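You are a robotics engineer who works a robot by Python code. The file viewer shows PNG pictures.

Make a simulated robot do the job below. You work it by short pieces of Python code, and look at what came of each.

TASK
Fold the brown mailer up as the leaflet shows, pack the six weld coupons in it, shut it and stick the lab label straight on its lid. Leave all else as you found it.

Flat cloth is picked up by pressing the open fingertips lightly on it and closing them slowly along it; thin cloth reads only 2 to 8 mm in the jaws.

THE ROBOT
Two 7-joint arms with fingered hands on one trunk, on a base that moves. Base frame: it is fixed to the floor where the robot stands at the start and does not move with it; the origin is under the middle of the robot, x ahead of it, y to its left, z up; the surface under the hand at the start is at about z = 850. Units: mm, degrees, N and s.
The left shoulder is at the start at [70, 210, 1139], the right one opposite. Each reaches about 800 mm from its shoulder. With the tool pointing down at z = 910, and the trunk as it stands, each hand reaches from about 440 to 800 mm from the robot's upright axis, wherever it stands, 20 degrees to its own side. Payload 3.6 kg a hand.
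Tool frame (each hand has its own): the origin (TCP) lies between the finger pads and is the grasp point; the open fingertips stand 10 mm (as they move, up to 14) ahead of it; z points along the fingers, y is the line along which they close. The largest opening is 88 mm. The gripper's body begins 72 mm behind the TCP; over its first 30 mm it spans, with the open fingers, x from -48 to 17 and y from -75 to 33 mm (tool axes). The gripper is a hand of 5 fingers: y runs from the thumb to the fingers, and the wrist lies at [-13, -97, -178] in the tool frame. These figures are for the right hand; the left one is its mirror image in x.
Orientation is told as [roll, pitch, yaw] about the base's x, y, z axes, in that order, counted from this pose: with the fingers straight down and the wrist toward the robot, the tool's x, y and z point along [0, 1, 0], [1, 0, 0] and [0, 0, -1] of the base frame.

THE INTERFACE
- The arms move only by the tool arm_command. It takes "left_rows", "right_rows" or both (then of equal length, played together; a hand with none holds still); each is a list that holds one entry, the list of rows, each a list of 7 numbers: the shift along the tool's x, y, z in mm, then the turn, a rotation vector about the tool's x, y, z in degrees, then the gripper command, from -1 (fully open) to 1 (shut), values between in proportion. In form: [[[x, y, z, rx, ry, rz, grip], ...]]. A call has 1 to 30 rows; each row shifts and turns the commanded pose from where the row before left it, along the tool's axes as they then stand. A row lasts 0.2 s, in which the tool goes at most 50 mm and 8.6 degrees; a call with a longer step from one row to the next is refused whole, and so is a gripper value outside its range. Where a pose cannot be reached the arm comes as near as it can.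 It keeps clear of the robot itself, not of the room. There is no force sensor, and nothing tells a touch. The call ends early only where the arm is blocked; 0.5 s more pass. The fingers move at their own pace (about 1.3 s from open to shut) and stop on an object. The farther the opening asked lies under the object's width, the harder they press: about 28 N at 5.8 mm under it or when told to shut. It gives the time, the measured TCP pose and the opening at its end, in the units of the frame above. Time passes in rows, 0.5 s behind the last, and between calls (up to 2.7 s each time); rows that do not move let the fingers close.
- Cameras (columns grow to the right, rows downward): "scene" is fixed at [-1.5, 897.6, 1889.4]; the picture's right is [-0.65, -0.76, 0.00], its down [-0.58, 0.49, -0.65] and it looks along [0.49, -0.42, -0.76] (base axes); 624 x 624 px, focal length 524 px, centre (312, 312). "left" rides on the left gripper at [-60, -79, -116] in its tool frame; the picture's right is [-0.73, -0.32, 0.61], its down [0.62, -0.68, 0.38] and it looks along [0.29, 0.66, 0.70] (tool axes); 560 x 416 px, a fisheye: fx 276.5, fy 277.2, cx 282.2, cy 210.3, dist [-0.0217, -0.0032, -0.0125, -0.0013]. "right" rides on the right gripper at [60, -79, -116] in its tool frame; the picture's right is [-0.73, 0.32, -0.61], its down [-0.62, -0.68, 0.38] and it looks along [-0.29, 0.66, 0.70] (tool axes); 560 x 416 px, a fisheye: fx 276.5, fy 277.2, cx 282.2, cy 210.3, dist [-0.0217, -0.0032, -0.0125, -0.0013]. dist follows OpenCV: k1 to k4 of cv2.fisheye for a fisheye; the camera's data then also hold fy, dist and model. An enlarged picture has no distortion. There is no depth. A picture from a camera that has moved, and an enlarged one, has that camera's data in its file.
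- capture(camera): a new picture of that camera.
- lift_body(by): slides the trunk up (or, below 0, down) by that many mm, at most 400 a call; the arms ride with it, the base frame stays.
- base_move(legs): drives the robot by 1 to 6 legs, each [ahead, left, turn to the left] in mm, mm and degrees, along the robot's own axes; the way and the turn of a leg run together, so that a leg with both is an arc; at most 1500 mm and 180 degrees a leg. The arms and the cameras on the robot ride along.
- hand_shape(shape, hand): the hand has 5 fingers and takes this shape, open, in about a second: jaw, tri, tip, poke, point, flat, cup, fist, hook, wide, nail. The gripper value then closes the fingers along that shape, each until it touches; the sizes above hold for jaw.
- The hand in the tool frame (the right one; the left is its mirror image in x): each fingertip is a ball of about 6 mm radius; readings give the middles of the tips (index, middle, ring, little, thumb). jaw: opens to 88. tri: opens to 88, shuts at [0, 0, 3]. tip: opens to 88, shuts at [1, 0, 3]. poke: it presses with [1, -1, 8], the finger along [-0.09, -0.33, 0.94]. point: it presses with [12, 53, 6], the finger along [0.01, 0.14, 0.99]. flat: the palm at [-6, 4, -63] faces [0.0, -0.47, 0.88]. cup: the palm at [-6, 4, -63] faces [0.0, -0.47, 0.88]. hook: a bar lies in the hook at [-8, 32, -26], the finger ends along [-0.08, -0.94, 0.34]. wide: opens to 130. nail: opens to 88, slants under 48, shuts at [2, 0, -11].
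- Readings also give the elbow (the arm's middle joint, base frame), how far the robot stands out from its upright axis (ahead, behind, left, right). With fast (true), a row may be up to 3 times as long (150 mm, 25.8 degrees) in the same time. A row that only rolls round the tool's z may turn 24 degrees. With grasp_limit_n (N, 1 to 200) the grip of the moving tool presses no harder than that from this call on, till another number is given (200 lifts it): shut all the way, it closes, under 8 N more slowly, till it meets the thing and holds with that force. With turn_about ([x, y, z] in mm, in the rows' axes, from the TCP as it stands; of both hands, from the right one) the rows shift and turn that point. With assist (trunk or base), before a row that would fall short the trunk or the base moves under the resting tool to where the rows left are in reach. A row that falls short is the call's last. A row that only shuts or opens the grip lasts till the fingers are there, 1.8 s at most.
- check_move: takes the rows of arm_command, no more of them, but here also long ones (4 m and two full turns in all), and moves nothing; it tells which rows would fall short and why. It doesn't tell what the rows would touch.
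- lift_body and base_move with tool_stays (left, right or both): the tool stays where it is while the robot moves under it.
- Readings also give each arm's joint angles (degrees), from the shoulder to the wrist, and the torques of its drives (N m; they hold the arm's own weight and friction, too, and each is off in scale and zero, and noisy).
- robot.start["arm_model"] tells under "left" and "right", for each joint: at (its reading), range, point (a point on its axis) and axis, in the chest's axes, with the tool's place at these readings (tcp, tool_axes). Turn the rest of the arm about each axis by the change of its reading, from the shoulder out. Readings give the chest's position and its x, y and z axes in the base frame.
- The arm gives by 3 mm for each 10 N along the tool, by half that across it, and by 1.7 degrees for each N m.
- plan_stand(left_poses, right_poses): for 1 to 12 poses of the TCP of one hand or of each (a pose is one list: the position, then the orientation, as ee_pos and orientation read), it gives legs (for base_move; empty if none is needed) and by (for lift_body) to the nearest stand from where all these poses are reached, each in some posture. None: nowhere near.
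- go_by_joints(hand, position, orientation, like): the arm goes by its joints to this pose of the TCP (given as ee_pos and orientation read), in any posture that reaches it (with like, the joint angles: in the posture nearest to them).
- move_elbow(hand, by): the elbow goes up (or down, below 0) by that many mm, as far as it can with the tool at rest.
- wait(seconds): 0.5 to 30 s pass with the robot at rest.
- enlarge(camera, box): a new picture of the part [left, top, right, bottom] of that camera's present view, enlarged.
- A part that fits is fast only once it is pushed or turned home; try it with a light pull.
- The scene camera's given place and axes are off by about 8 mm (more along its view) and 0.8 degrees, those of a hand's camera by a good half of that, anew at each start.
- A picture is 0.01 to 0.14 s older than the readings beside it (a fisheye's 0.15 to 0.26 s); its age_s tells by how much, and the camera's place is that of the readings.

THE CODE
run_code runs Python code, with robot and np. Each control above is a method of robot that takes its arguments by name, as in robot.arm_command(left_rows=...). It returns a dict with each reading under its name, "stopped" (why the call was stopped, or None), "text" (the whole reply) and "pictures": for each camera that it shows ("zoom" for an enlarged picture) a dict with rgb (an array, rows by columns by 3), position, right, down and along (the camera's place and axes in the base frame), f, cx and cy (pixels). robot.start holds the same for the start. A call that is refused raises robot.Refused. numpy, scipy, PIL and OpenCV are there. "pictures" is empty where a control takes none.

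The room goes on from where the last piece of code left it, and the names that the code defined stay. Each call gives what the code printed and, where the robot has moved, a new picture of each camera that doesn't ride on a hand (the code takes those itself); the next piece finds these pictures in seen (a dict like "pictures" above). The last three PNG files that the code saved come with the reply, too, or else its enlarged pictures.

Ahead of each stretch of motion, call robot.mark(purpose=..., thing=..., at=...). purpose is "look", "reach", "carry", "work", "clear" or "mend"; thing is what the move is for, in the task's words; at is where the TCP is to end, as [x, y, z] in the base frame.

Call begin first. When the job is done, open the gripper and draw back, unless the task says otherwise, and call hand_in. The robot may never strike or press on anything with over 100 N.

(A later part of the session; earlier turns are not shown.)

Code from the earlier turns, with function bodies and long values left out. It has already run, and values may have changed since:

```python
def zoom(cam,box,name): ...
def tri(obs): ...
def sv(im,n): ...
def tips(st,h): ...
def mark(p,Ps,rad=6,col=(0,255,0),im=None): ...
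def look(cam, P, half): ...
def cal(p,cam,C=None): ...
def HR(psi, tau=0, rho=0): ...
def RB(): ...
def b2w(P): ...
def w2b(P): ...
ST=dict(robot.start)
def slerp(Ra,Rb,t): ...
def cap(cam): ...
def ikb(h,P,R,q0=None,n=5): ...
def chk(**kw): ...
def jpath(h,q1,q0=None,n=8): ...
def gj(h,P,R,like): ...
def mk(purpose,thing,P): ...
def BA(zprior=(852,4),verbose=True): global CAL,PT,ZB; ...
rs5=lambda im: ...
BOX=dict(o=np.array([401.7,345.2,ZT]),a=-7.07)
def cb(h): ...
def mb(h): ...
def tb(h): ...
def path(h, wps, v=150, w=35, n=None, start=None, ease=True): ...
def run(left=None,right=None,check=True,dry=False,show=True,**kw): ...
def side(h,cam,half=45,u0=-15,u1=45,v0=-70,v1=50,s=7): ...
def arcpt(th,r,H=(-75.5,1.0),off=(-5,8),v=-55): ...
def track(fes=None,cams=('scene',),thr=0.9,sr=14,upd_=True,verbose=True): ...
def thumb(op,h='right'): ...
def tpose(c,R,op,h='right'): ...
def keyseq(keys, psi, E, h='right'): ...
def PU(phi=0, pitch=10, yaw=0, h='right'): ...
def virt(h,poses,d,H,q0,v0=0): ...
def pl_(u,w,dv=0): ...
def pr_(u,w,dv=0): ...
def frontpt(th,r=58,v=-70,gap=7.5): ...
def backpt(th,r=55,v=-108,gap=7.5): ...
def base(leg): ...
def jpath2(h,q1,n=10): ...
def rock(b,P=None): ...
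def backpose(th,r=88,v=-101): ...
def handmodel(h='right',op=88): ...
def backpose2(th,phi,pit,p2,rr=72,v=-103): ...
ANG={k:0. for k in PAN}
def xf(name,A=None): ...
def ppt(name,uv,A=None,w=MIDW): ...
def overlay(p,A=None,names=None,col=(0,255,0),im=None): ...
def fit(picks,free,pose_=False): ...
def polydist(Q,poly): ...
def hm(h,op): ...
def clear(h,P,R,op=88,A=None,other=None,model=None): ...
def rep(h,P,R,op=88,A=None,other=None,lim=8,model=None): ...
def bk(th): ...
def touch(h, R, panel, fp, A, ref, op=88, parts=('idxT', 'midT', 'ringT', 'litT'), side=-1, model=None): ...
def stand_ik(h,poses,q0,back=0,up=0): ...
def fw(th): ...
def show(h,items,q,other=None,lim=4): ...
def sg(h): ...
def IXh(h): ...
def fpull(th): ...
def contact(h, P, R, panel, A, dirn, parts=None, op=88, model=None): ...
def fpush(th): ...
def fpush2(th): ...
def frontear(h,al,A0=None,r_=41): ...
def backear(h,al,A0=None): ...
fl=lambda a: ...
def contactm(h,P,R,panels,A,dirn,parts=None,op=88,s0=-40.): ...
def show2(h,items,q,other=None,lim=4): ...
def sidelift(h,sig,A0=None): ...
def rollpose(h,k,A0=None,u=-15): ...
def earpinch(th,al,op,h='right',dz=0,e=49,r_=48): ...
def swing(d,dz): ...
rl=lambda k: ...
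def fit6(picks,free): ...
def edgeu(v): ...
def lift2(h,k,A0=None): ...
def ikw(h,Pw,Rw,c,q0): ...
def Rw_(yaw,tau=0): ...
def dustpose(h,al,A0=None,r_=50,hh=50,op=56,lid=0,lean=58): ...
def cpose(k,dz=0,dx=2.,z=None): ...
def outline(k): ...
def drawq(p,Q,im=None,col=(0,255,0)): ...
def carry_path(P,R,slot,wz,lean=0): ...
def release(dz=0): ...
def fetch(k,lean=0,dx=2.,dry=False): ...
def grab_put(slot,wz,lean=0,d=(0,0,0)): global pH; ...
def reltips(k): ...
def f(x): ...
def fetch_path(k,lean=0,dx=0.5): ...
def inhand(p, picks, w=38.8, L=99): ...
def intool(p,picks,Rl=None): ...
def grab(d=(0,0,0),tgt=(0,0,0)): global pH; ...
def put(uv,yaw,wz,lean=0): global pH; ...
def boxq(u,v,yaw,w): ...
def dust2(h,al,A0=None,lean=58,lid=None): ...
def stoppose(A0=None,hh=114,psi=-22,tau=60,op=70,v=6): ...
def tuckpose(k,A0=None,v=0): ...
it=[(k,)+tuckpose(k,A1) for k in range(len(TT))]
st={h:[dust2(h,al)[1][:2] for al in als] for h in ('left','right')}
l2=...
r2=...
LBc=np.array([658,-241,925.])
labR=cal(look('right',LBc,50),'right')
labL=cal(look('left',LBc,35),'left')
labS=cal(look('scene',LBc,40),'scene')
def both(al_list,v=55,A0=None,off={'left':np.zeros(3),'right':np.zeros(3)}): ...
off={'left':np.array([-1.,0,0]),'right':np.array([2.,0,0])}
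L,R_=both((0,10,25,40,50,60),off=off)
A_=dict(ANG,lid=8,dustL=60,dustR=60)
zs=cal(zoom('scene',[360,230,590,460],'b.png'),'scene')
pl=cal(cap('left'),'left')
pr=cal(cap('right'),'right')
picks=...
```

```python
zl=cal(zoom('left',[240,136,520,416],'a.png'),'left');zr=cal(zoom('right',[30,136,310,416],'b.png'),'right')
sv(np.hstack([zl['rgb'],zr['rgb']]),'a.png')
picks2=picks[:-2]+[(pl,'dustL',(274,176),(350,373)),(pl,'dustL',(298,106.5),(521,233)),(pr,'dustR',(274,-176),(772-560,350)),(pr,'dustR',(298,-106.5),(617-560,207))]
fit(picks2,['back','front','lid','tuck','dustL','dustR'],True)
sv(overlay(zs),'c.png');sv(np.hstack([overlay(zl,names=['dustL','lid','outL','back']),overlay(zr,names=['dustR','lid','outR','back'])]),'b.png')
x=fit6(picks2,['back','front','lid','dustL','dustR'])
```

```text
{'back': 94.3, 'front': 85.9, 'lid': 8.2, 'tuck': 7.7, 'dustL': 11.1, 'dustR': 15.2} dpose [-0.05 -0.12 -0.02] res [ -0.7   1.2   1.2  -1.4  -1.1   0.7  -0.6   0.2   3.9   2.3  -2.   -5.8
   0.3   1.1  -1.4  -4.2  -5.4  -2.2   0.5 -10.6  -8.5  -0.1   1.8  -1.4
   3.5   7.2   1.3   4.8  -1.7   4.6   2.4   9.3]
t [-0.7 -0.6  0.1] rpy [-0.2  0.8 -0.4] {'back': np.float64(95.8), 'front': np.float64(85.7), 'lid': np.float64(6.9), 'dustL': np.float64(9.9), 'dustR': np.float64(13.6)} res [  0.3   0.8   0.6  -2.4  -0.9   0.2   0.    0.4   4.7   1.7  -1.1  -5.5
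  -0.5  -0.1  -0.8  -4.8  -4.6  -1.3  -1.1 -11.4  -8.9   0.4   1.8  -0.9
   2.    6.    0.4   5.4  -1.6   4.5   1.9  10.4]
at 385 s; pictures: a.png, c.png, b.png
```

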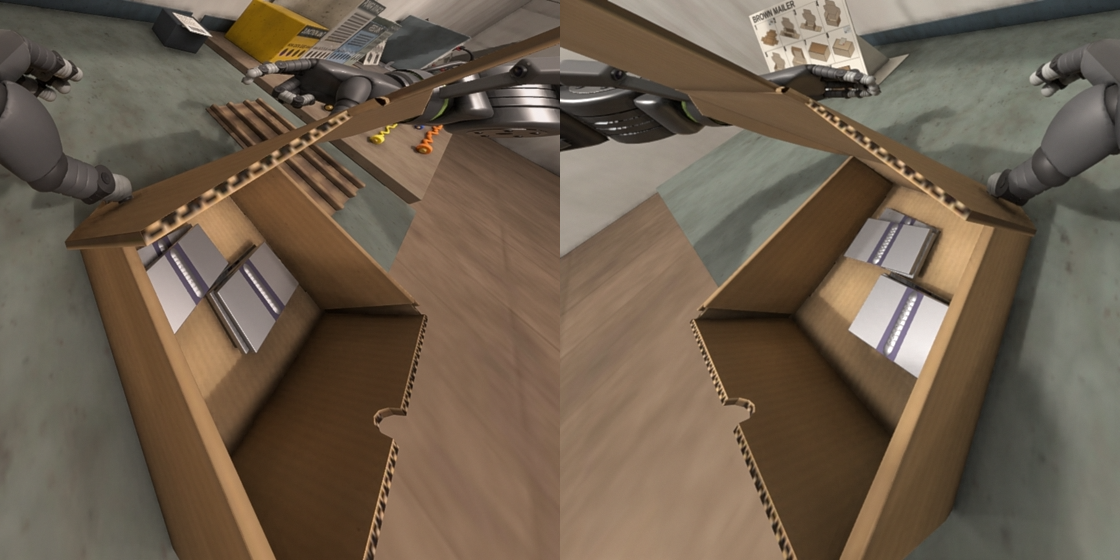

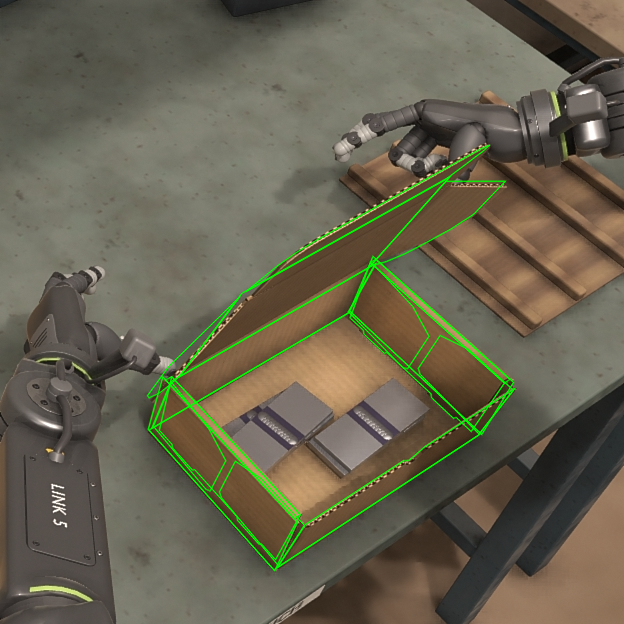

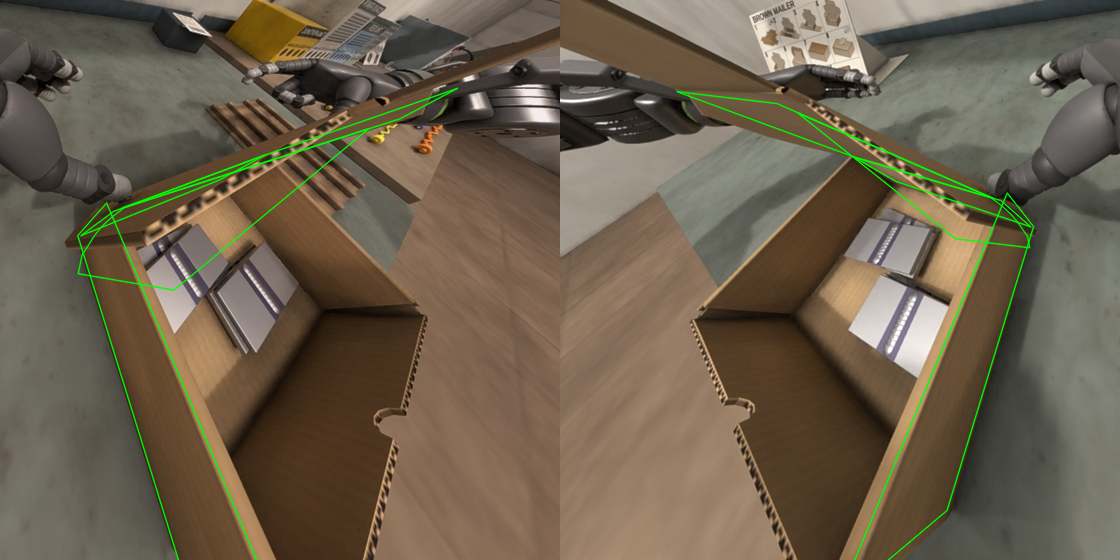

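```python
zs=cal(zoom('scene',[360,230,590,460],'b.png'),'scene')
hp=[(zl,'dustL',(274,176),(146,240)),(zl,'dustL',(298,106.5),(349,113)),(zl,'dustL',(221,176),(66,245)),(zr,'dustR',(274,-176),(408,217)),(zr,'dustR',(298,-106.5),(248,100)),(zr,'dustR',(221,-176),(475,233)),(zl,'front',(-155,-115.5),(426,316)),(zr,'front',(-155,115.5),(133,321))]
ANG.update(back=91,lid=15,tuck=0)
fit(picks[:7]+hp,['back','front','lid','dustL','dustR'],True)
sv(overlay(zs),'c.png');sv(np.hstack([overlay(zl,names=['dustL','lid','outL','back']),overlay(zr,names=['dustR','lid','outR','back'])]),'a.png')
print(w2b(zl['position']).round(),w2b(zr['position']).round())
for nm,o in (('L outer',[(zl,(146,240)),(zs,(168,381))]),('L hinge',[(zl,(349,113)),(zs,(251,297))]),('R outer',[(zr,(408,217)),(zs,(507,186))]),('R hinge',[(zr,(248,100)),(zs,(452,184))])):
    X,e=tri(o);print(nm,w2b(X).round(1),e)
```

```text
{'back': 90.5, 'front': 85.3, 'lid': 12.1, 'dustL': 5.3, 'dustR': 17.6} dpose [ 0.52 -0.01  1.04] res [-1.2 -0.9  4.2 -0.2  1.2  1.3 -0.7  2.1  2.6 -0.4 -5.2 -6.9  2.6  1.7
 -0.1 -0.6  2.5  2.8  0.2  0.6 -1.1 -1.1  4.6 -1.  -2.  -0.6  4.2  2.1
  2.8 -3.8]
[ 42. 207. 242.] [  19. -215.  247.]
L outer [ 44.6 154.  152.9] [4.7, 4.7]
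L hinge [ 43.7  94.4 214.8] [4.5, 4.5]
R outer [  25.4 -174.2  188.9] [4.3, 4.3]
R hinge [  37.8 -111.2  219.3] [4.6, 4.6]
at 387 s; pictures: b.png, c.png, a.png
```

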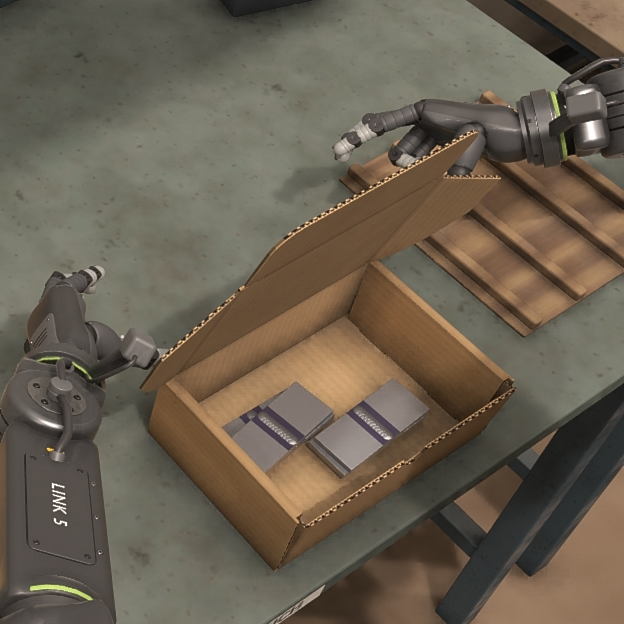

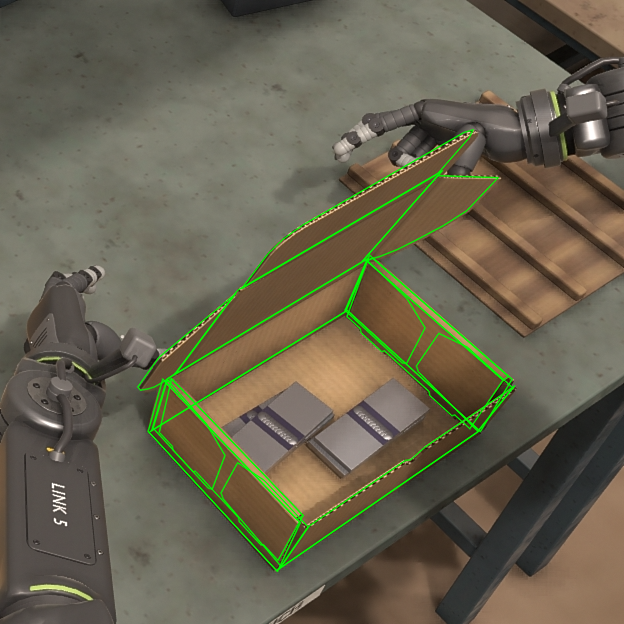

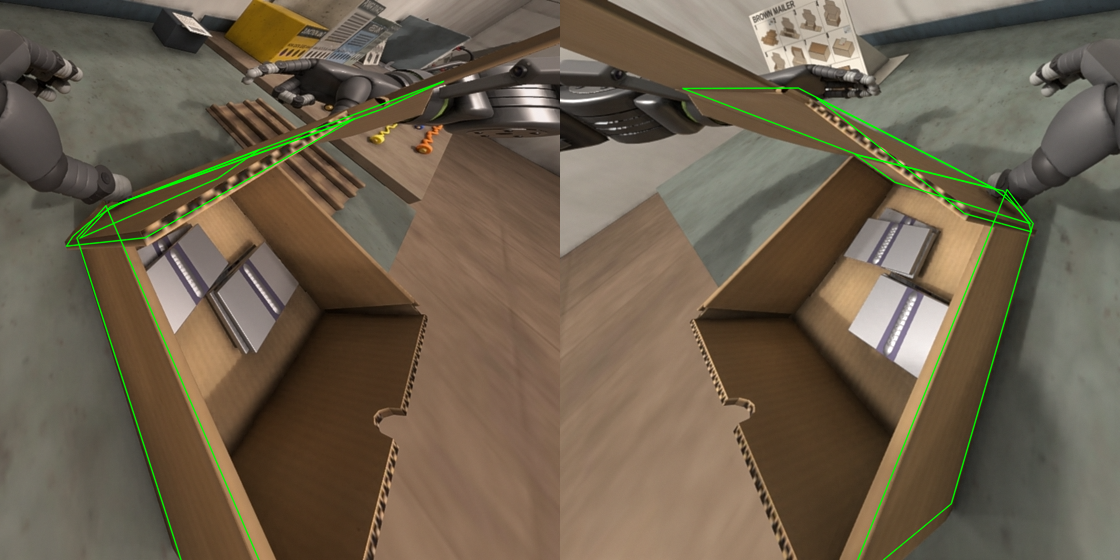

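```python
fit(picks[:7]+hp[6:],['front'],True);print(BOX)
D3=np.array([ # alpha, lid, ov, h(edge), psi, op
 (0,3,16,84,-30,0),(15,7,16,84,-30,0),(30,7,18,84,-30,0),(45,5,20,84,-30,0),(60,3,20,84,-30,0),(70,1,20,84,-27,12),(80,0,20,84,-20,34),(90,0,19,84,-12,52),(100,0,19,84,-6,58),(110,0,19,84,-3,55),(120,0,19,84,-3,49),(132,0,19,84,-3,41),(143,0,19,84,-3,33)],float)
TA=('thT','thM')
def dust3(h,al,A0=None,lean=58,lid=None):
    S='R' if h=='right' else 'L';s=sg(h);A=dict(A0 or ANG)
    th,ov,hh,psi,op=[np.interp(al,D3[:,0],D3[:,i]) for i in range(1,6)]
    A['lid']=th if lid is None else lid;A['dust'+S]=al
    R=HR(-s*psi,0,s*lean) if False else HR(s*-psi*-1,0,s*lean)
    R=HR(s*psi,0,s*lean)
    Rb,_=xf('dust'+S,dict(A,**{'dust'+S:max(al,60)}));n=Rb[:,2];t=Rb[:,1]*s   # push direction, and along the thumb toward its tip
    E=ppt('dust'+S,(155+hh,-s*176),A)[0];up=xf('lid',A)[0][:,0]
    nm,C,r=hm(h,op);P=E+ov*t-up*ov*0.58-R@C[nm.index('thT')]
    P,R=contactm(h,P,R,['dust'+S],A,n,TA,op,s0=-22)
    return A,(P,R,1-op/44)
A0=dict(ANG,back=87,lid=3,dustL=0,dustR=0)
al3=(0,15,30,45,60,70,80,90,100,110,120,132,143)
for h in ('left','right'):
    its=[(al,)+dust3(h,al,A0) for al in al3]
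    show2(h,its,ST[h+'_joint angles'],lim=7)
    print([ (x[2][0]+x[2][1]@hm(h,44*(1-x[2][2]))[1][hm(h,0)[0].index('thT')]).round().tolist() for x in its])
    print(chk(**{h:[x[2][:2] for x in its]})[:200])
```

```text
{'front': 85.3} dpose [0.04 0.33 0.17] res [-1.6 -1.1  4.4  0.1  1.4  1.7 -0.9  2.6  2.2 -0.7 -5.9 -6.9  2.8  2.
  3.2  1.2  1.8 -2.9]
{'o': array([262.28225276, 181.93374936, 850.        ]), 'a': np.float64(-6.508791509393187)}
0 [104. 182. 156.] [ 17.  42. -38. 106.   8. -34. 109.] (np.float64(0.0), 38) dustL:thT+0,thM+0
15 [ 81. 179. 155.] [  4.  30. -20. 110.  16. -38.  85.] (np.float64(0.0), 34) dustL:thT+0,thM+0
30 [ 66. 171. 153.] [  1.  27. -18. 113.  15. -39.  82.] (np.float64(0.0), 31) dustL:thT+0,thM+0
45 [ 56. 159. 152.] [ -1.  26. -19. 115.  11. -40.  83.] (np.float64(0.0), 29) dustL:thT+0,thM+0
60 [ 48. 145. 153.] [ -2.  24. -20. 117.   8. -41.  85.] (np.float64(0.0), 27) dustL:thT+0,thM+0
70 [ 51. 140. 155.] [  1.  26. -22. 115.  13. -40.  83.] (np.float64(0.0), 29) dustL:thT+0,thM+5
80 [ 59. 134. 155.] [  6.  31. -25. 111.  24. -36.  77.] (np.float64(0.0), 33) dustL:thT+0
90 [ 66. 124. 156.] [ 14.  36. -32. 106.  39. -31.  69.] (np.float64(0.0), 38) dustL:thT+0
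100 [ 69. 112. 156.] [ 20.  39. -40. 103.  50. -28.  62.] (np.float64(0.0), 41) dustL:thT+0
110 [ 68. 101. 156.] [ 24.  40. -44. 101.  55. -27.  59.] (np.float64(0.0), 43) lid:idxT+7 | dustL:thT+0,idxT+7
120 [ 67.  93. 156.] [ 24.  39. -44. 101.  52. -27.  60.] (np.float64(0.0), 43) lid:idxT+3,idxP+5,midT+5,ringT+5 | dustL:thT+0,idxT+3,ringT+5,idxP+5
132 [ 68.  83. 156.] [ 24.  37. -44. 101.  50. -28.  62.] (np.float64(0.0), 43) lid:idxT+1,idxP+2,midT+2,ringT+2 | dustL:thT+0,idxT+2,idxP+2,litT+4
143 [ 70.  75. 155.] [ 25.  36. -45. 100.  48. -28.  63.] (np.float64(0.0), 44) lid:idxT-1,idxP+0,litT+0,midT+0 | dustL:idxP+0,thT+0,litT+0,idxT+6
[[100.0, 176.0, 154.0], [76.0, 173.0, 154.0], [61.0, 165.0, 152.0], [51.0, 153.0, 151.0], [43.0, 139.0, 152.0], [40.0, 132.0, 153.0], [38.0, 124.0, 154.0], [34.0, 116.0, 155.0], [34.0, 107.0, 155.0], [34.0, 98.0, 155.0], [37.0, 89.0, 155.0], [41.0, 80.0, 154.0], [47.0, 72.0, 154.0]]
every row is in reach
left fingertips at the last pose, as now bent (base frame): [[390.0, 241.0, 1008.0], [389.0, 247.0, 994.0], [391.0, 256.0, 985.0], [390.0, 277.0, 982.0], [297.0, 248.0, 1006.0]]
0 [ 104. -182.  156.] [ 10.  43. -23. 102.  30. -28.  84.] (np.float64(0.0), 42) dustR:thT+0,thM+0
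15 [  81. -179.  155.] [  1.  37. -13. 107.  33. -33.  73.] (np.float64(0.0), 37) dustR:thT+0,thM+0
30 [  66. -171.  153.] [ -2.  35. -12. 111.  30. -34.  74.] (np.float64(0.0), 33) dustR:thT+0,thM+0
45 [  56. -159.  152.] [ -3.  34. -12. 113.  27. -35.  76.] (np.float64(0.0), 31) dustR:thT+0,thM+0
60 [  48. -145.  153.] [ -5.  33. -12. 115.  23. -36.  78.] (np.float64(0.0), 29) dustR:thT+0,thM+0
70 [  51. -140.  155.] [ -2.  35. -15. 114.  28. -34.  76.] (np.float64(0.0), 30) dustR:thT+0,thM+5
80 [  59. -134.  155.] [  4.  42. -21. 109.  41. -30.  69.] (np.float64(0.0), 35) dustR:thT+0
90 [  66. -124.  156.] [ 13.  47. -31. 104.  59. -25.  56.] (np.float64(0.0), 40) dustR:thT+0
100 [  69. -112.  156.] [ 18.  47. -35. 100.  73. -26.  41.] (np.float64(0.0), 44) dustR:thT+0
110 [  68. -101.  156.] [ 18.  44. -32.  99.  77. -30.  35.] (np.float64(0.0), 45) lid:idxT+7 | dustR:thT+0,idxT+7
120 [ 67. -93. 156.] [ 19.  44. -35.  99.  75. -28.  38.] (np.float64(0.0), 45) lid:idxT+3,idxP+5,midT+5,ringT+5 | dustR:thT+0,idxT+3,ringT+5,idxP+6
132 [ 68. -83. 156.] [ 22.  45. -40.  99.  72. -26.  42.] (np.float64(0.0), 45) lid:idxT+1,idxP+2,midT+2,ringT+2 | dustR:thT+0,idxT+2,idxP+2,litT+4
143 [ 70. -75. 155.] [ 24.  45. -43.  99.  70. -25.  45.] (np.float64(0.0), 45) lid:idxT+0,idxP+0,litT+0,midT+1 | dustR:thT+0,idxP+0,litT+1,idxT+6
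[[100.0, -176.0, 154.0], [76.0, -173.0, 154.0], [61.0, -165.0, 152.0], [51.0, -153.0, 151.0], [43.0, -139.0, 152.0], [40.0, -132.0, 153.0], [38.0, -124.0, 154.0], [34.0, -116.0, 155.0], [34.0, -107.0, 155.0], [34.0, -98.0, 155.0], [37.0, -89.0, 155.0], [41.0, -80.0, 154.0], [47.0, -72.0, 154.0]]
every row is in reach
right fingertips at the last pose, as now bent (base frame): [[371.0, 97.0, 1012.0], [369.0, 90.0, 999.0], [308.0, 50.0, 1013.0], [305.0, 42.0, 1008.0], [281.0, 109.0, 1007.0]]
at 391 s; pictures: scene
```

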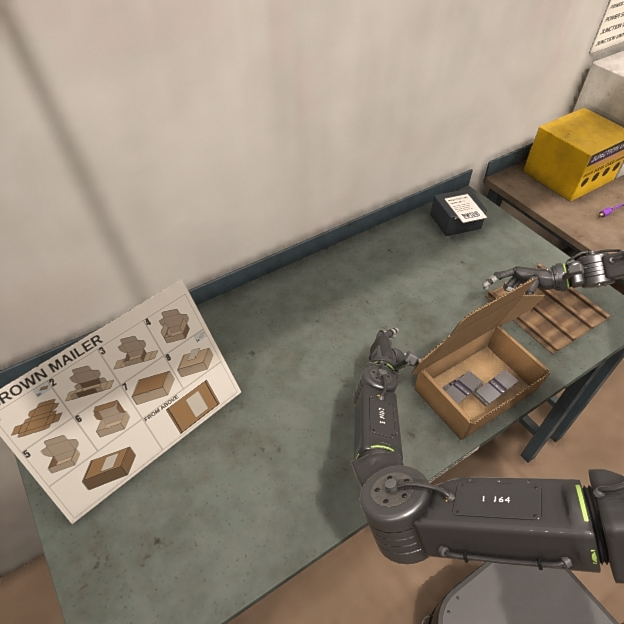

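```python
BOX['o']=np.array([261.9,181.8,850.]);BOX['a']=-7.5
Ar=dict(ANG,back=85.5,lid=0,dustL=2,dustR=4);W_={}
for h in ('left','right'):
    s=sg(h);_,(P,R,g)=dust3(h,0,Ar,lid=0);P=P+[3,-s*4,0];Pc,Rc=cb(h)
    R1=slerp(Rc,R,0.35);th=lambda op:hm(h,op)[1][hm(h,0)[0].index('thT')]
    W_[h]=[(np.array([100,-s*160,142.])-R1@th(42),R1,1-42/44),(P,R,1.0)]
L=path('left',W_['left'],v=70,w=25);R_=path('right',W_['right'],n=len(L))
for i,(P,R,g) in enumerate(L): print(i,P.round(),round(44*(1-g)),rep('left',P,R,op=44*(1-g),A=Ar,lim=5))
mk('mend','dust flaps of the mailer',R_[-1][0])
ok=run(left=L,right=R_)
robot_wait=None
zs=cal(zoom('scene',[360,230,590,460],'b.png'),'scene');sv(overlay(zs,Ar),'c.png')
print(tb('left')[4].round(1),tb('right')[4].round(1))
pl=cal(cap('left'),'left');pr=cal(cap('right'),'right')
sv(np.hstack([overlay(pl,Ar,names=['dustL','lid']),overlay(pr,Ar,names=['dustR','lid'])]),'a.png')
```

```text
0 [112. 141. 134.] 79 dustL:thB-8,thM-8,thT+1
1 [117. 150. 137.] 66 dustL:thM-10,thT-7,thB-3
2 [123. 159. 141.] 53 dustL:thM-6,thT-5,thB+5
3 [126. 167. 144.] 40 dustL:thM+1,thT+2
4 [124. 171. 146.] 31 dustL:thM+1,thT+2
5 [122. 175. 148.] 22 dustL:thT+2,thM+2
6 [119. 180. 150.] 13 dustL:thT+3,thM+3
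7 [117. 184. 153.] 4 dustL:thT+5,thM+5
8 [115. 186. 154.] 0 
left box [116.9 187.1 152.1] ori [-58.4  -0.3  21.9] open 5.1 q [ 49.  53. -80. 101. -10. -30. 152.] dev [ 1.5  1.1 -1.7] 0.8
right box [ 114.7 -186.8  154.6] ori [ 58.3   0.  -37.6] open 0.0 q [ 15.  49. -33. 101.  22. -25. 100.] dev [-0.7 -0.8  0.8] 0.3
[110.  180.6 149.7] [ 109.9 -181.2  153.1]
at 395 s; pictures: scene, b.png, c.png, a.png
```

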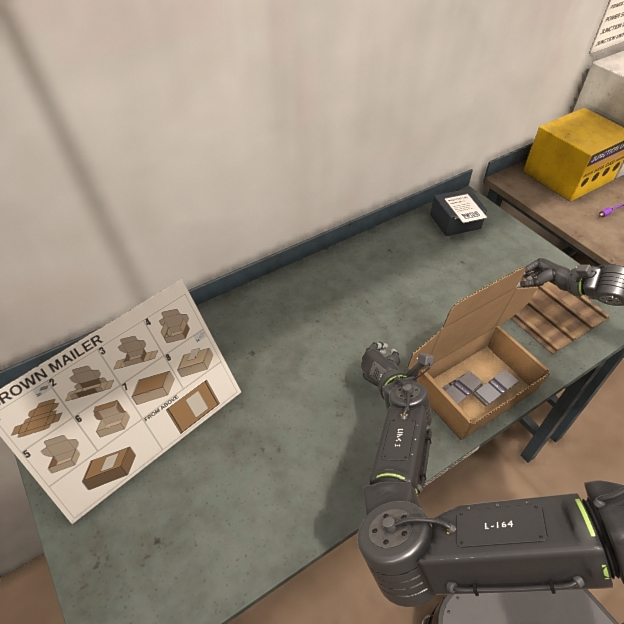

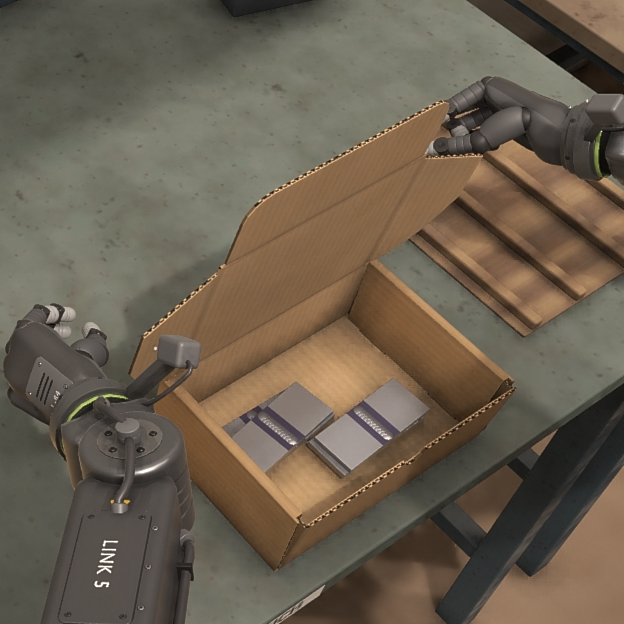

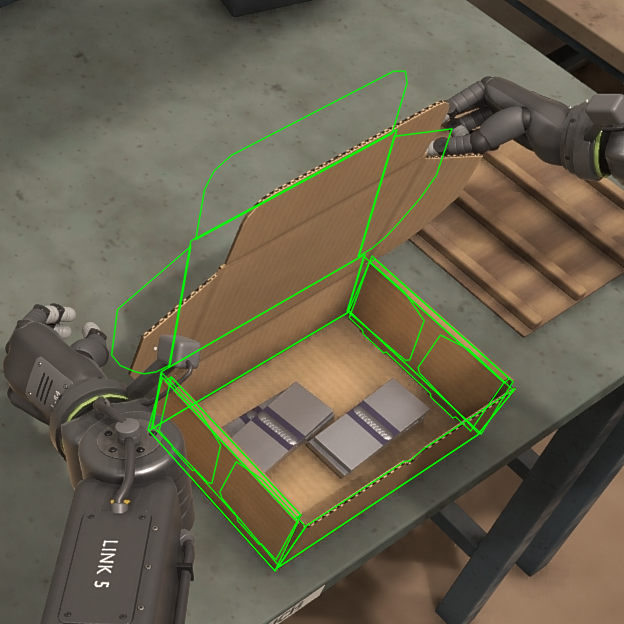

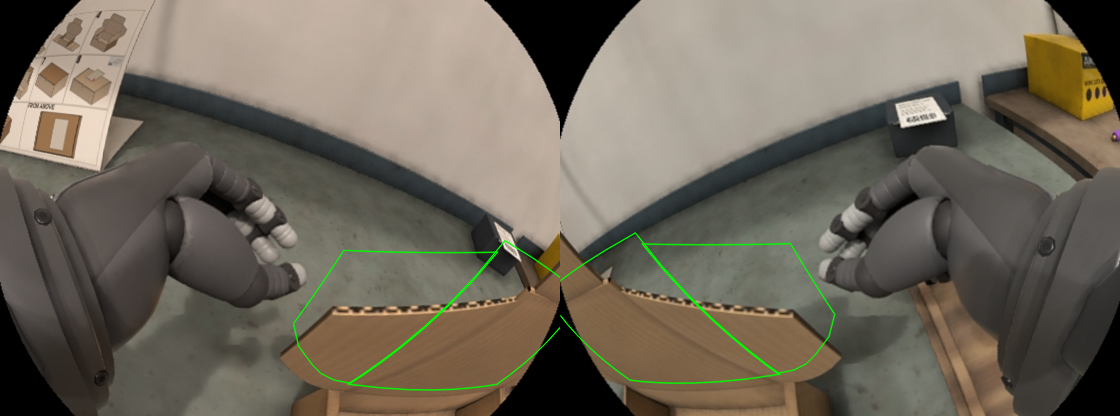

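```python
zs=cal(zoom('scene',[360,230,590,460],'b.png'),'scene')
zl=cal(zoom('left',[250,180,530,416],'a.png'),'left');zr=cal(zoom('right',[30,180,310,416],'c.png'),'right')
sv(np.hstack([zl['rgb'],zr['rgb']]),'a.png');sv(zs['rgb'],'b.png');print(zl['rgb'].shape,ST['t'] if 't' in ST else '')
```

```text
(560, 560, 3) 394.9
at 395 s; pictures: c.png, a.png, b.png
```

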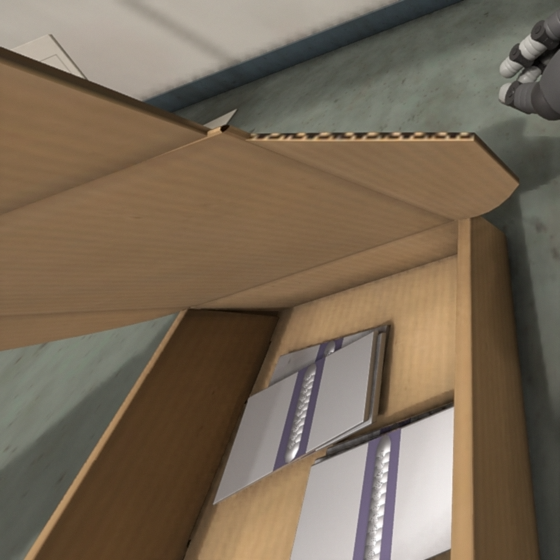

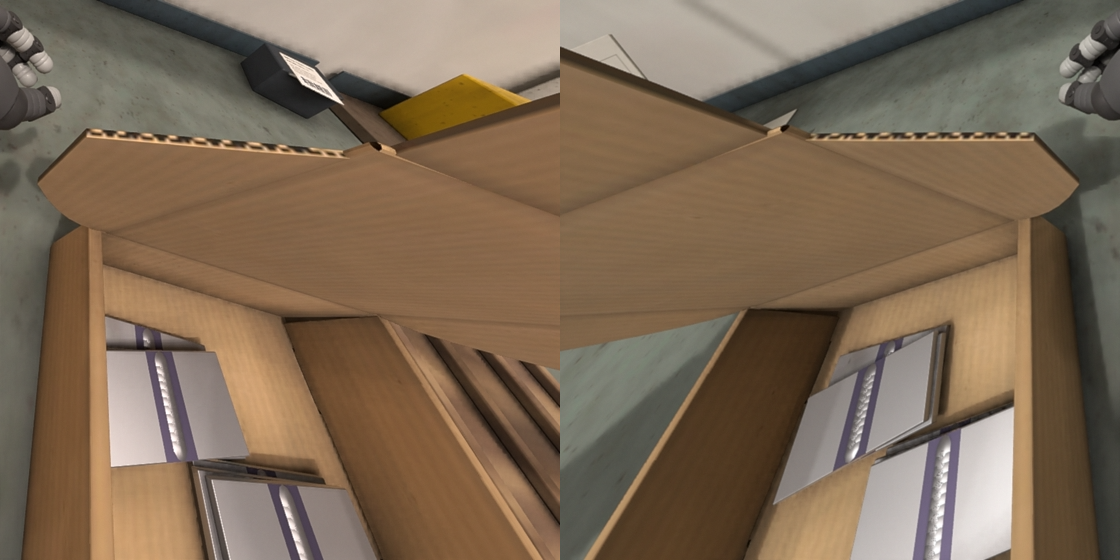

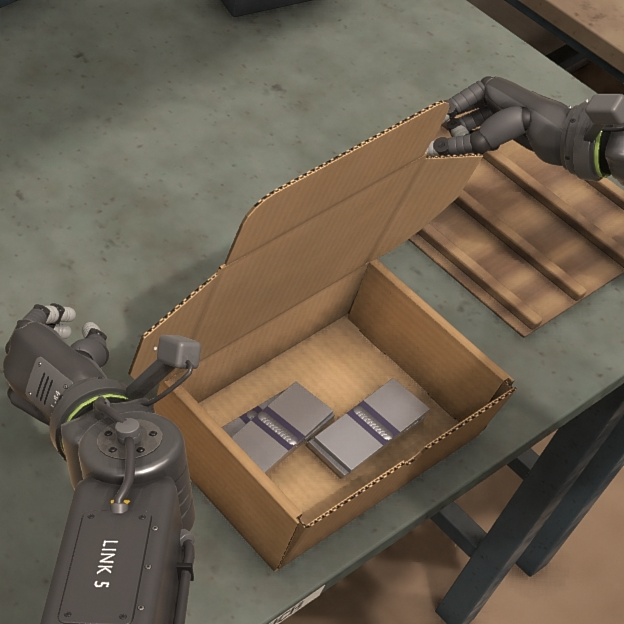

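```python
bp=[(zs,'front',(-155,-115.5),(516,387)),(zs,'front',(-155,115.5),(303,527)),(zs,'outL',(-78,118.5),(276,570)),(zs,'outR',(-78,-196.5),(509,381)),(zs,'outR',(78,-196.5),(377,260))]
hp=[(zl,'dustL',(274,176),(89,132)),(zl,'dustL',(298,106.5),(345,154)),(zl,'dustL',(221,176),(39,179)),(zr,'dustR',(274,-176),(474,135)),(zr,'dustR',(298,-106.5),(250,137)),(zr,'dustR',(221,-176),(519,180)),
(zs,'dustR',(274,-176),(482,154)),(zs,'dustL',(274,176),(143,336)),(zs,'dustL',(298,106.5),(224,266)),(zs,'tuck',(370,-96),(446,101)),(zl,'back',(155,-107),(383,317)),(zr,'back',(155,107),(190,308))]
ANG.update(back=90,lid=5,dustL=5,dustR=5,tuck=0)
fit(bp+hp,['back','front','lid','dustL','dustR'],True);print(BOX)
sv(overlay(zs),'c.png');sv(np.hstack([overlay(zl,names=['dustL','lid','outL','back']),overlay(zr,names=['dustR','lid','outR','back'])]),'a.png')
print(tb('left')[4].round(1),tb('right')[4].round(1),ppt('dustL',(239,176))[0],ppt('dustR',(239,-176))[0])
```

```text
{'back': 92.1, 'front': 86.6, 'lid': 0.6, 'dustL': 2.5, 'dustR': 9.5} dpose [-1.04  0.71  0.15] res [-1.5  0.8  1.6 -0.7 -0.   2.3  3.9  1.7 -4.6 -2.3  2.1 -0.1  3.9  2.6
  2.4  2.6 -0.9 -0.3  0.2 -0.5 -0.9  1.6 -1.9 -0.8 -2.6 -1.6 -6.2  4.1
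 -3.3 -1.1 -9.2  7.9  8.   0.9]
{'o': array([260.85534881, 182.51113161, 850.        ]), 'a': np.float64(-7.351066068259432)}
[111.6 179.8 149.7] [ 110.6 -182.1  153.1] [ 67.18336264 175.93445787 163.11223701] [  58.69111281 -175.03870718  162.71078623]
at 395 s; pictures: c.png, a.png
```

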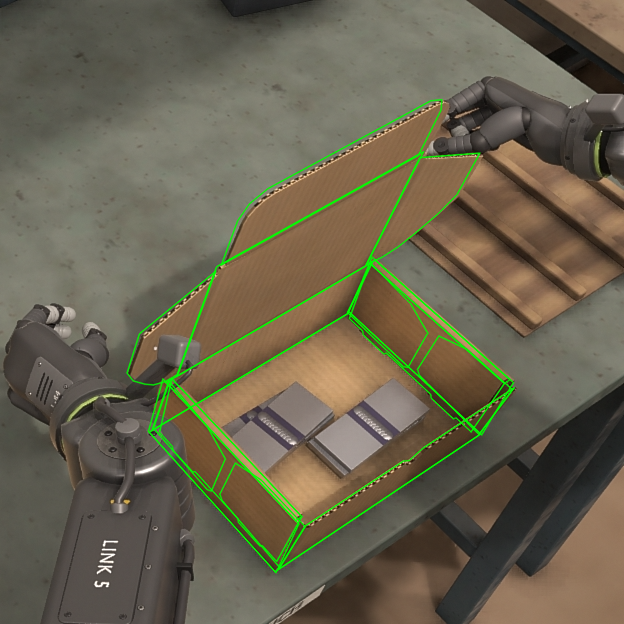

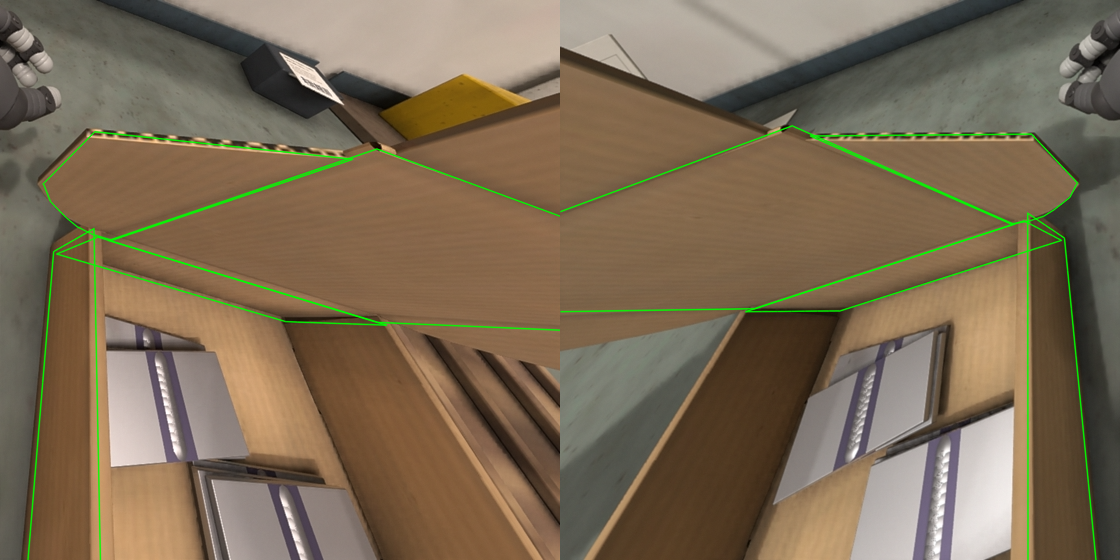

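```python
A0=dict(ANG,back=91.5,lid=1,dustL=0,dustR=0)
def both3(al_list,v=50,A0=A0,w=25):
    W_={h:[dust3(h,al,A0)[1] for al in al_list] for h in ('left','right')}
    L=path('left',W_['left'],v=v,w=w);R_=path('right',W_['right'],n=len(L));return L,R_
W_={}
for h,a0 in (('left',3),('right',9)):
    P,R,g=dust3(h,a0,A0,lid=1)[1];W_[h]=[(P+[2,-sg(h)*1,0],R,g)]+[dust3(h,al,A0)[1] for al in (18,30,45,60)]
    print([x[0].round() for x in W_[h]])
L=path('left',[W_['left'][0]],n=3);R_=path('right',[W_['right'][0]],n=3)
for k in range(1,5):
    for h,S in (('left',L),('right',R_)): S+=path(h,[W_[h][k]],n=2,start=W_[h][k-1][:2],ease=False)
mk('work','dust flaps of the mailer',R_[-1][0])
ok=run(left=L,right=R_)
A_=dict(A0,lid=3,dustL=60,dustR=60)
zs=cal(zoom('scene',[360,230,590,460],'b.png'),'scene');sv(overlay(zs,A_),'c.png')
pl=cal(cap('left'),'left');pr=cal(cap('right'),'right')
sv(np.hstack([overlay(pl,A_,names=['dustL','lid','dustR']),overlay(pr,A_,names=['dustR','lid','dustL'])]),'a.png')
```

```text
[array([ 93., 182., 156.]), array([ 66., 177., 154.]), array([ 54., 170., 151.]), array([ 44., 158., 150.]), array([ 36., 145., 150.])]
[array([  86., -182.,  156.]), array([  66., -177.,  154.]), array([  54., -170.,  151.]), array([  44., -158.,  150.]), array([  36., -145.,  150.])]
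left box [ 37.6 147.8 149.3] ori [-58.2  -0.2  22.2] open 0.1 q [ 38.  55. -77. 117. -19. -43. 153.] dev [ 1.6  2.7 -0.8] 0.5
right box [  34.1 -146.8  150.9] ori [ 58.3  -0.1 -37.4] open 0.0 q [ -3.  46. -24. 118.   7. -31. 106.] dev [-1.9 -1.7  0.8] 0.3
at 398 s; pictures: scene, b.png, c.png, a.png
```

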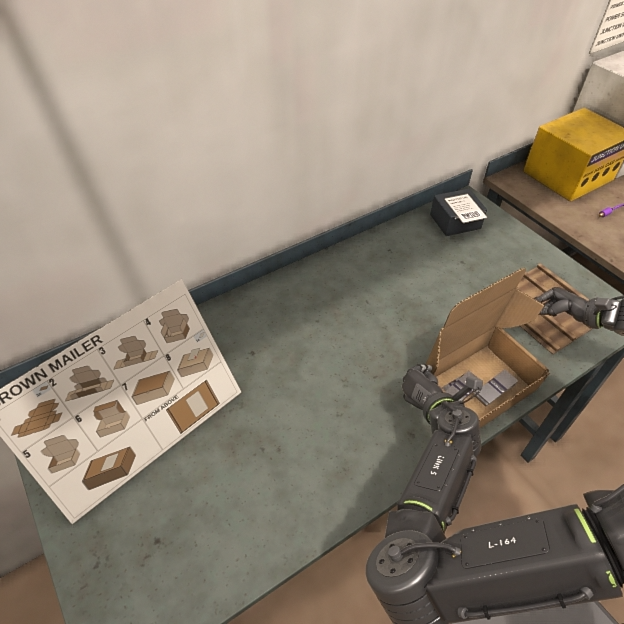

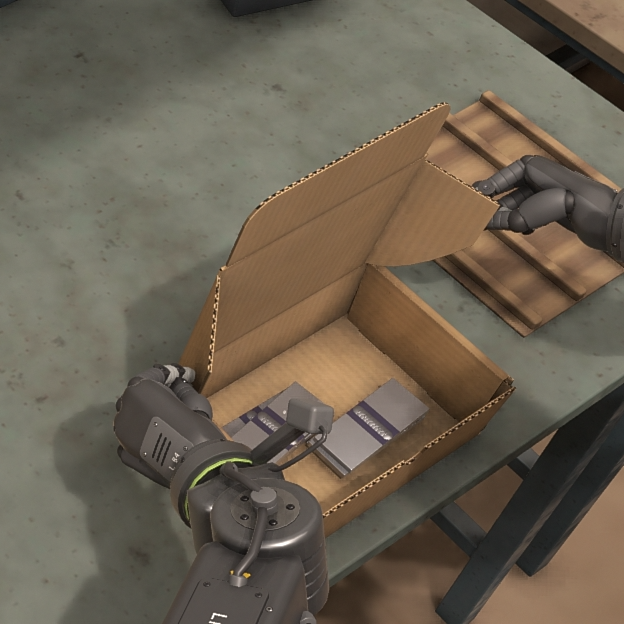

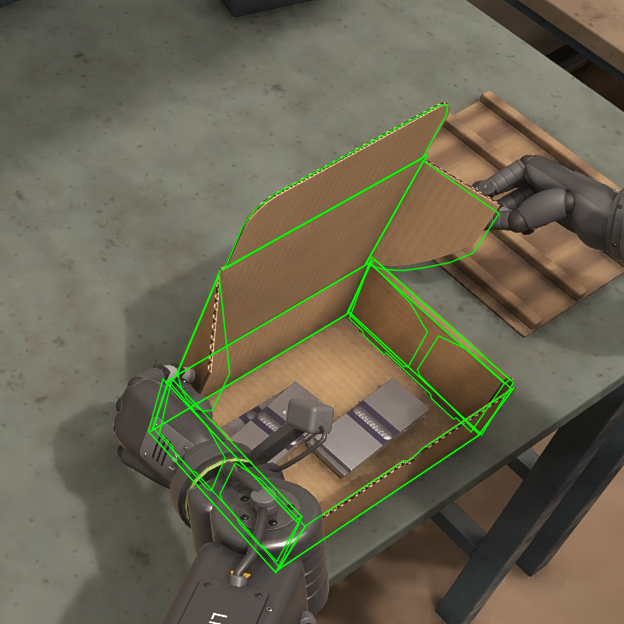

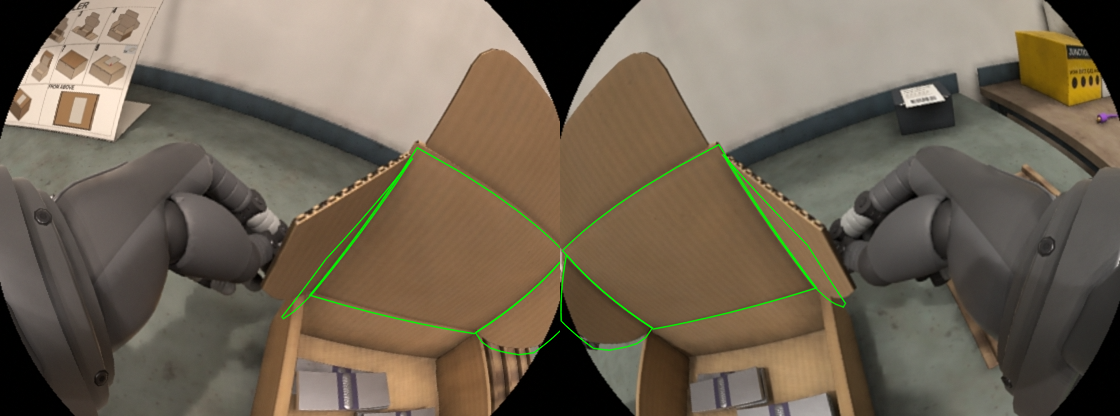

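```python
zs=cal(zoom('scene',[360,230,590,460],'b.png'),'scene');pl=cal(cap('left'),'left');pr=cal(cap('right'),'right')
zl=cal(look('left',b2w([35,150,160]),70),'left');zr=cal(look('right',b2w([35,-150,160]),70),'right')
ANG.update(back=91.5,lid=3,dustL=50,dustR=54)
fit([(zs,'dustR',(274,-176),(500,206)),(zs,'dustL',(274,176),(210,372)),(zs,'dustL',(298,106.5),(220,270)),(zs,'dustR',(298,-106.5),(424,158)),(pl,'dustL',(274,176),(293,222)),(pl,'dustL',(221,176),(263,289)),(pr,'dustR',(274,-176),(826-560,226))],['lid','dustL','dustR'])
for h,S in (('left','L'),('right','R')):
    Rp,t=xf('dust'+S);T=tb(h);print(h,((T-t)@Rp).round(1).tolist(),ST[h+'_fingertips'])
sv(np.hstack([mark(zl,tips(ST,'left')),mark(zr,tips(ST,'right'))]),'a.png')
```

```text
{'lid': 2.6, 'dustL': 46.6, 'dustR': 52.5} dpose [] res [ 0.2 -1.4 -2.6 -1.1 -1.4  3.  -1.4  1.6  1.3  1.5 -0.4  1.6 -1.2  0.6]
left [[231.6, 155.0, -4.6], [219.2, 162.4, -5.5], [208.8, 170.9, -7.5], [202.8, 186.4, -12.5], [228.6, 158.7, -18.2]] [[-5.5, -1.0, 0.8], [8.9, -1.6, 1.6], [22.4, -1.6, 0.2], [36.5, -1.0, -10.0], [0.6, 11.0, -4.2]]
right [[234.8, -154.2, -5.5], [222.1, -163.2, -9.8], [241.2, -214.2, -28.3], [236.9, -222.4, -30.9], [229.2, -159.1, -10.3]] [[7.9, -1.4, 1.9], [-8.2, -0.1, 0.7], [-22.6, -3.5, -54.9], [-30.9, -4.0, -59.6], [-0.2, 1.5, -0.4]]
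at 398 s; pictures: b.png, a.png
```

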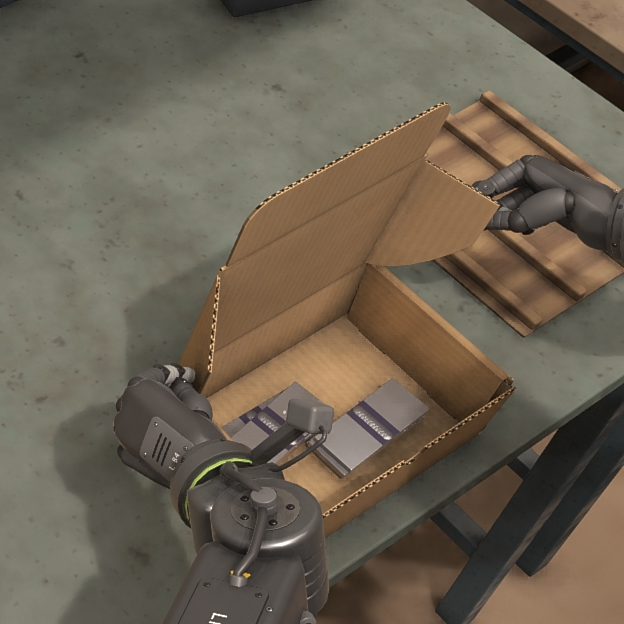

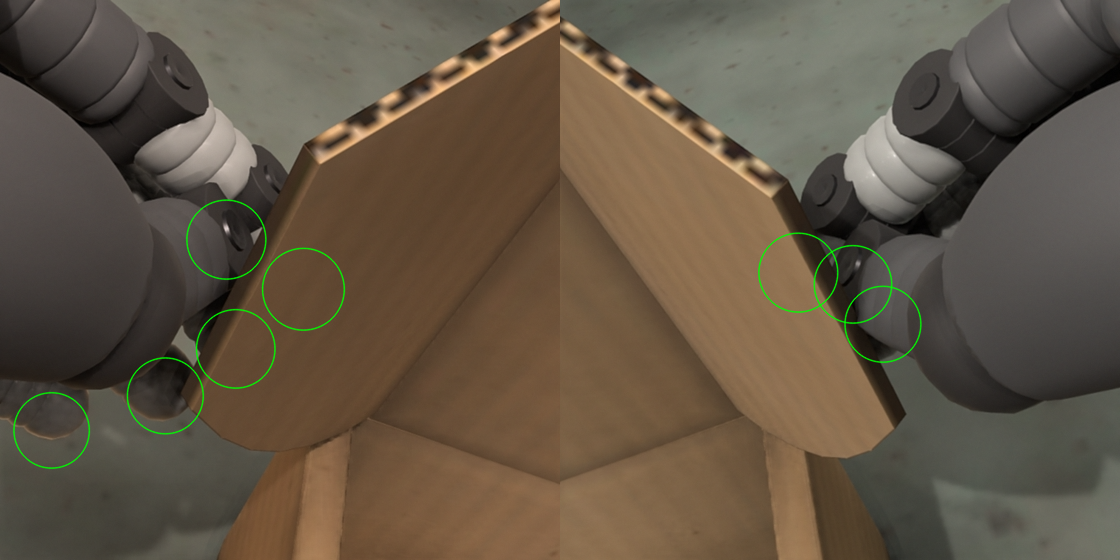

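```python
A0=dict(ANG,back=91,lid=1,dustL=0,dustR=0)
def both3(al_list,v=40,A0=A0,w=22,dv=1.5,du=0):
    W_={h:[dust3(h,al,A0)[1] for al in al_list] for h in ('left','right')}
    W_={h:[(P+[du,sg(h)*dv,0],R,g) for P,R,g in W_[h]] for h in W_}
    L=path('left',W_['left'],v=v,w=w);R_=path('right',W_['right'],n=len(L));return L,R_
L,R_=both3((70,80,90,100,110))
ok=run(left=L,right=R_)
A_=dict(A0,lid=0,dustL=110,dustR=110)
zs=cal(zoom('scene',[360,230,590,460],'b.png'),'scene');sv(overlay(zs,A_),'c.png')
pl=cal(cap('left'),'left');pr=cal(cap('right'),'right')
sv(np.hstack([overlay(pl,A_,names=['dustL','lid','dustR']),overlay(pr,A_,names=['dustR','lid','dustL'])]),'a.png');print(tb('left').round(1),tb('right').round(1))
```

```text
left box [ 57.8 102.  153.4] ori [-58.3  -0.1  -5.2] open 56.5 q [ 57.  51. -92. 102.  -5.  -9. 141.] dev [0.3 2.2 1. ] 0.9
right box [ 54.7 -98.7 153.9] ori [ 58.4   0.  -10.6] open 57.7 q [ 45.  59. -77. 102.  52.  -5.  80.] dev [-2.8  1.1  1.5] 0.5
[[ 91.7  96.8 155.8]
 [ 90.5 105.5 143.9]
 [ 91.6 114.7 134.1]
 [ 88.3 128.6 127.8]
 [ 20.8 101.5 154.7]] [[  88.5  -93.5  159.2]
 [  88.1 -101.9  146.7]
 [  45.8 -149.1  160.7]
 [  45.  -158.6  155.7]
 [  16.6  -93.6  154.5]]
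at 401 s; pictures: scene, b.png, c.png, a.png
```

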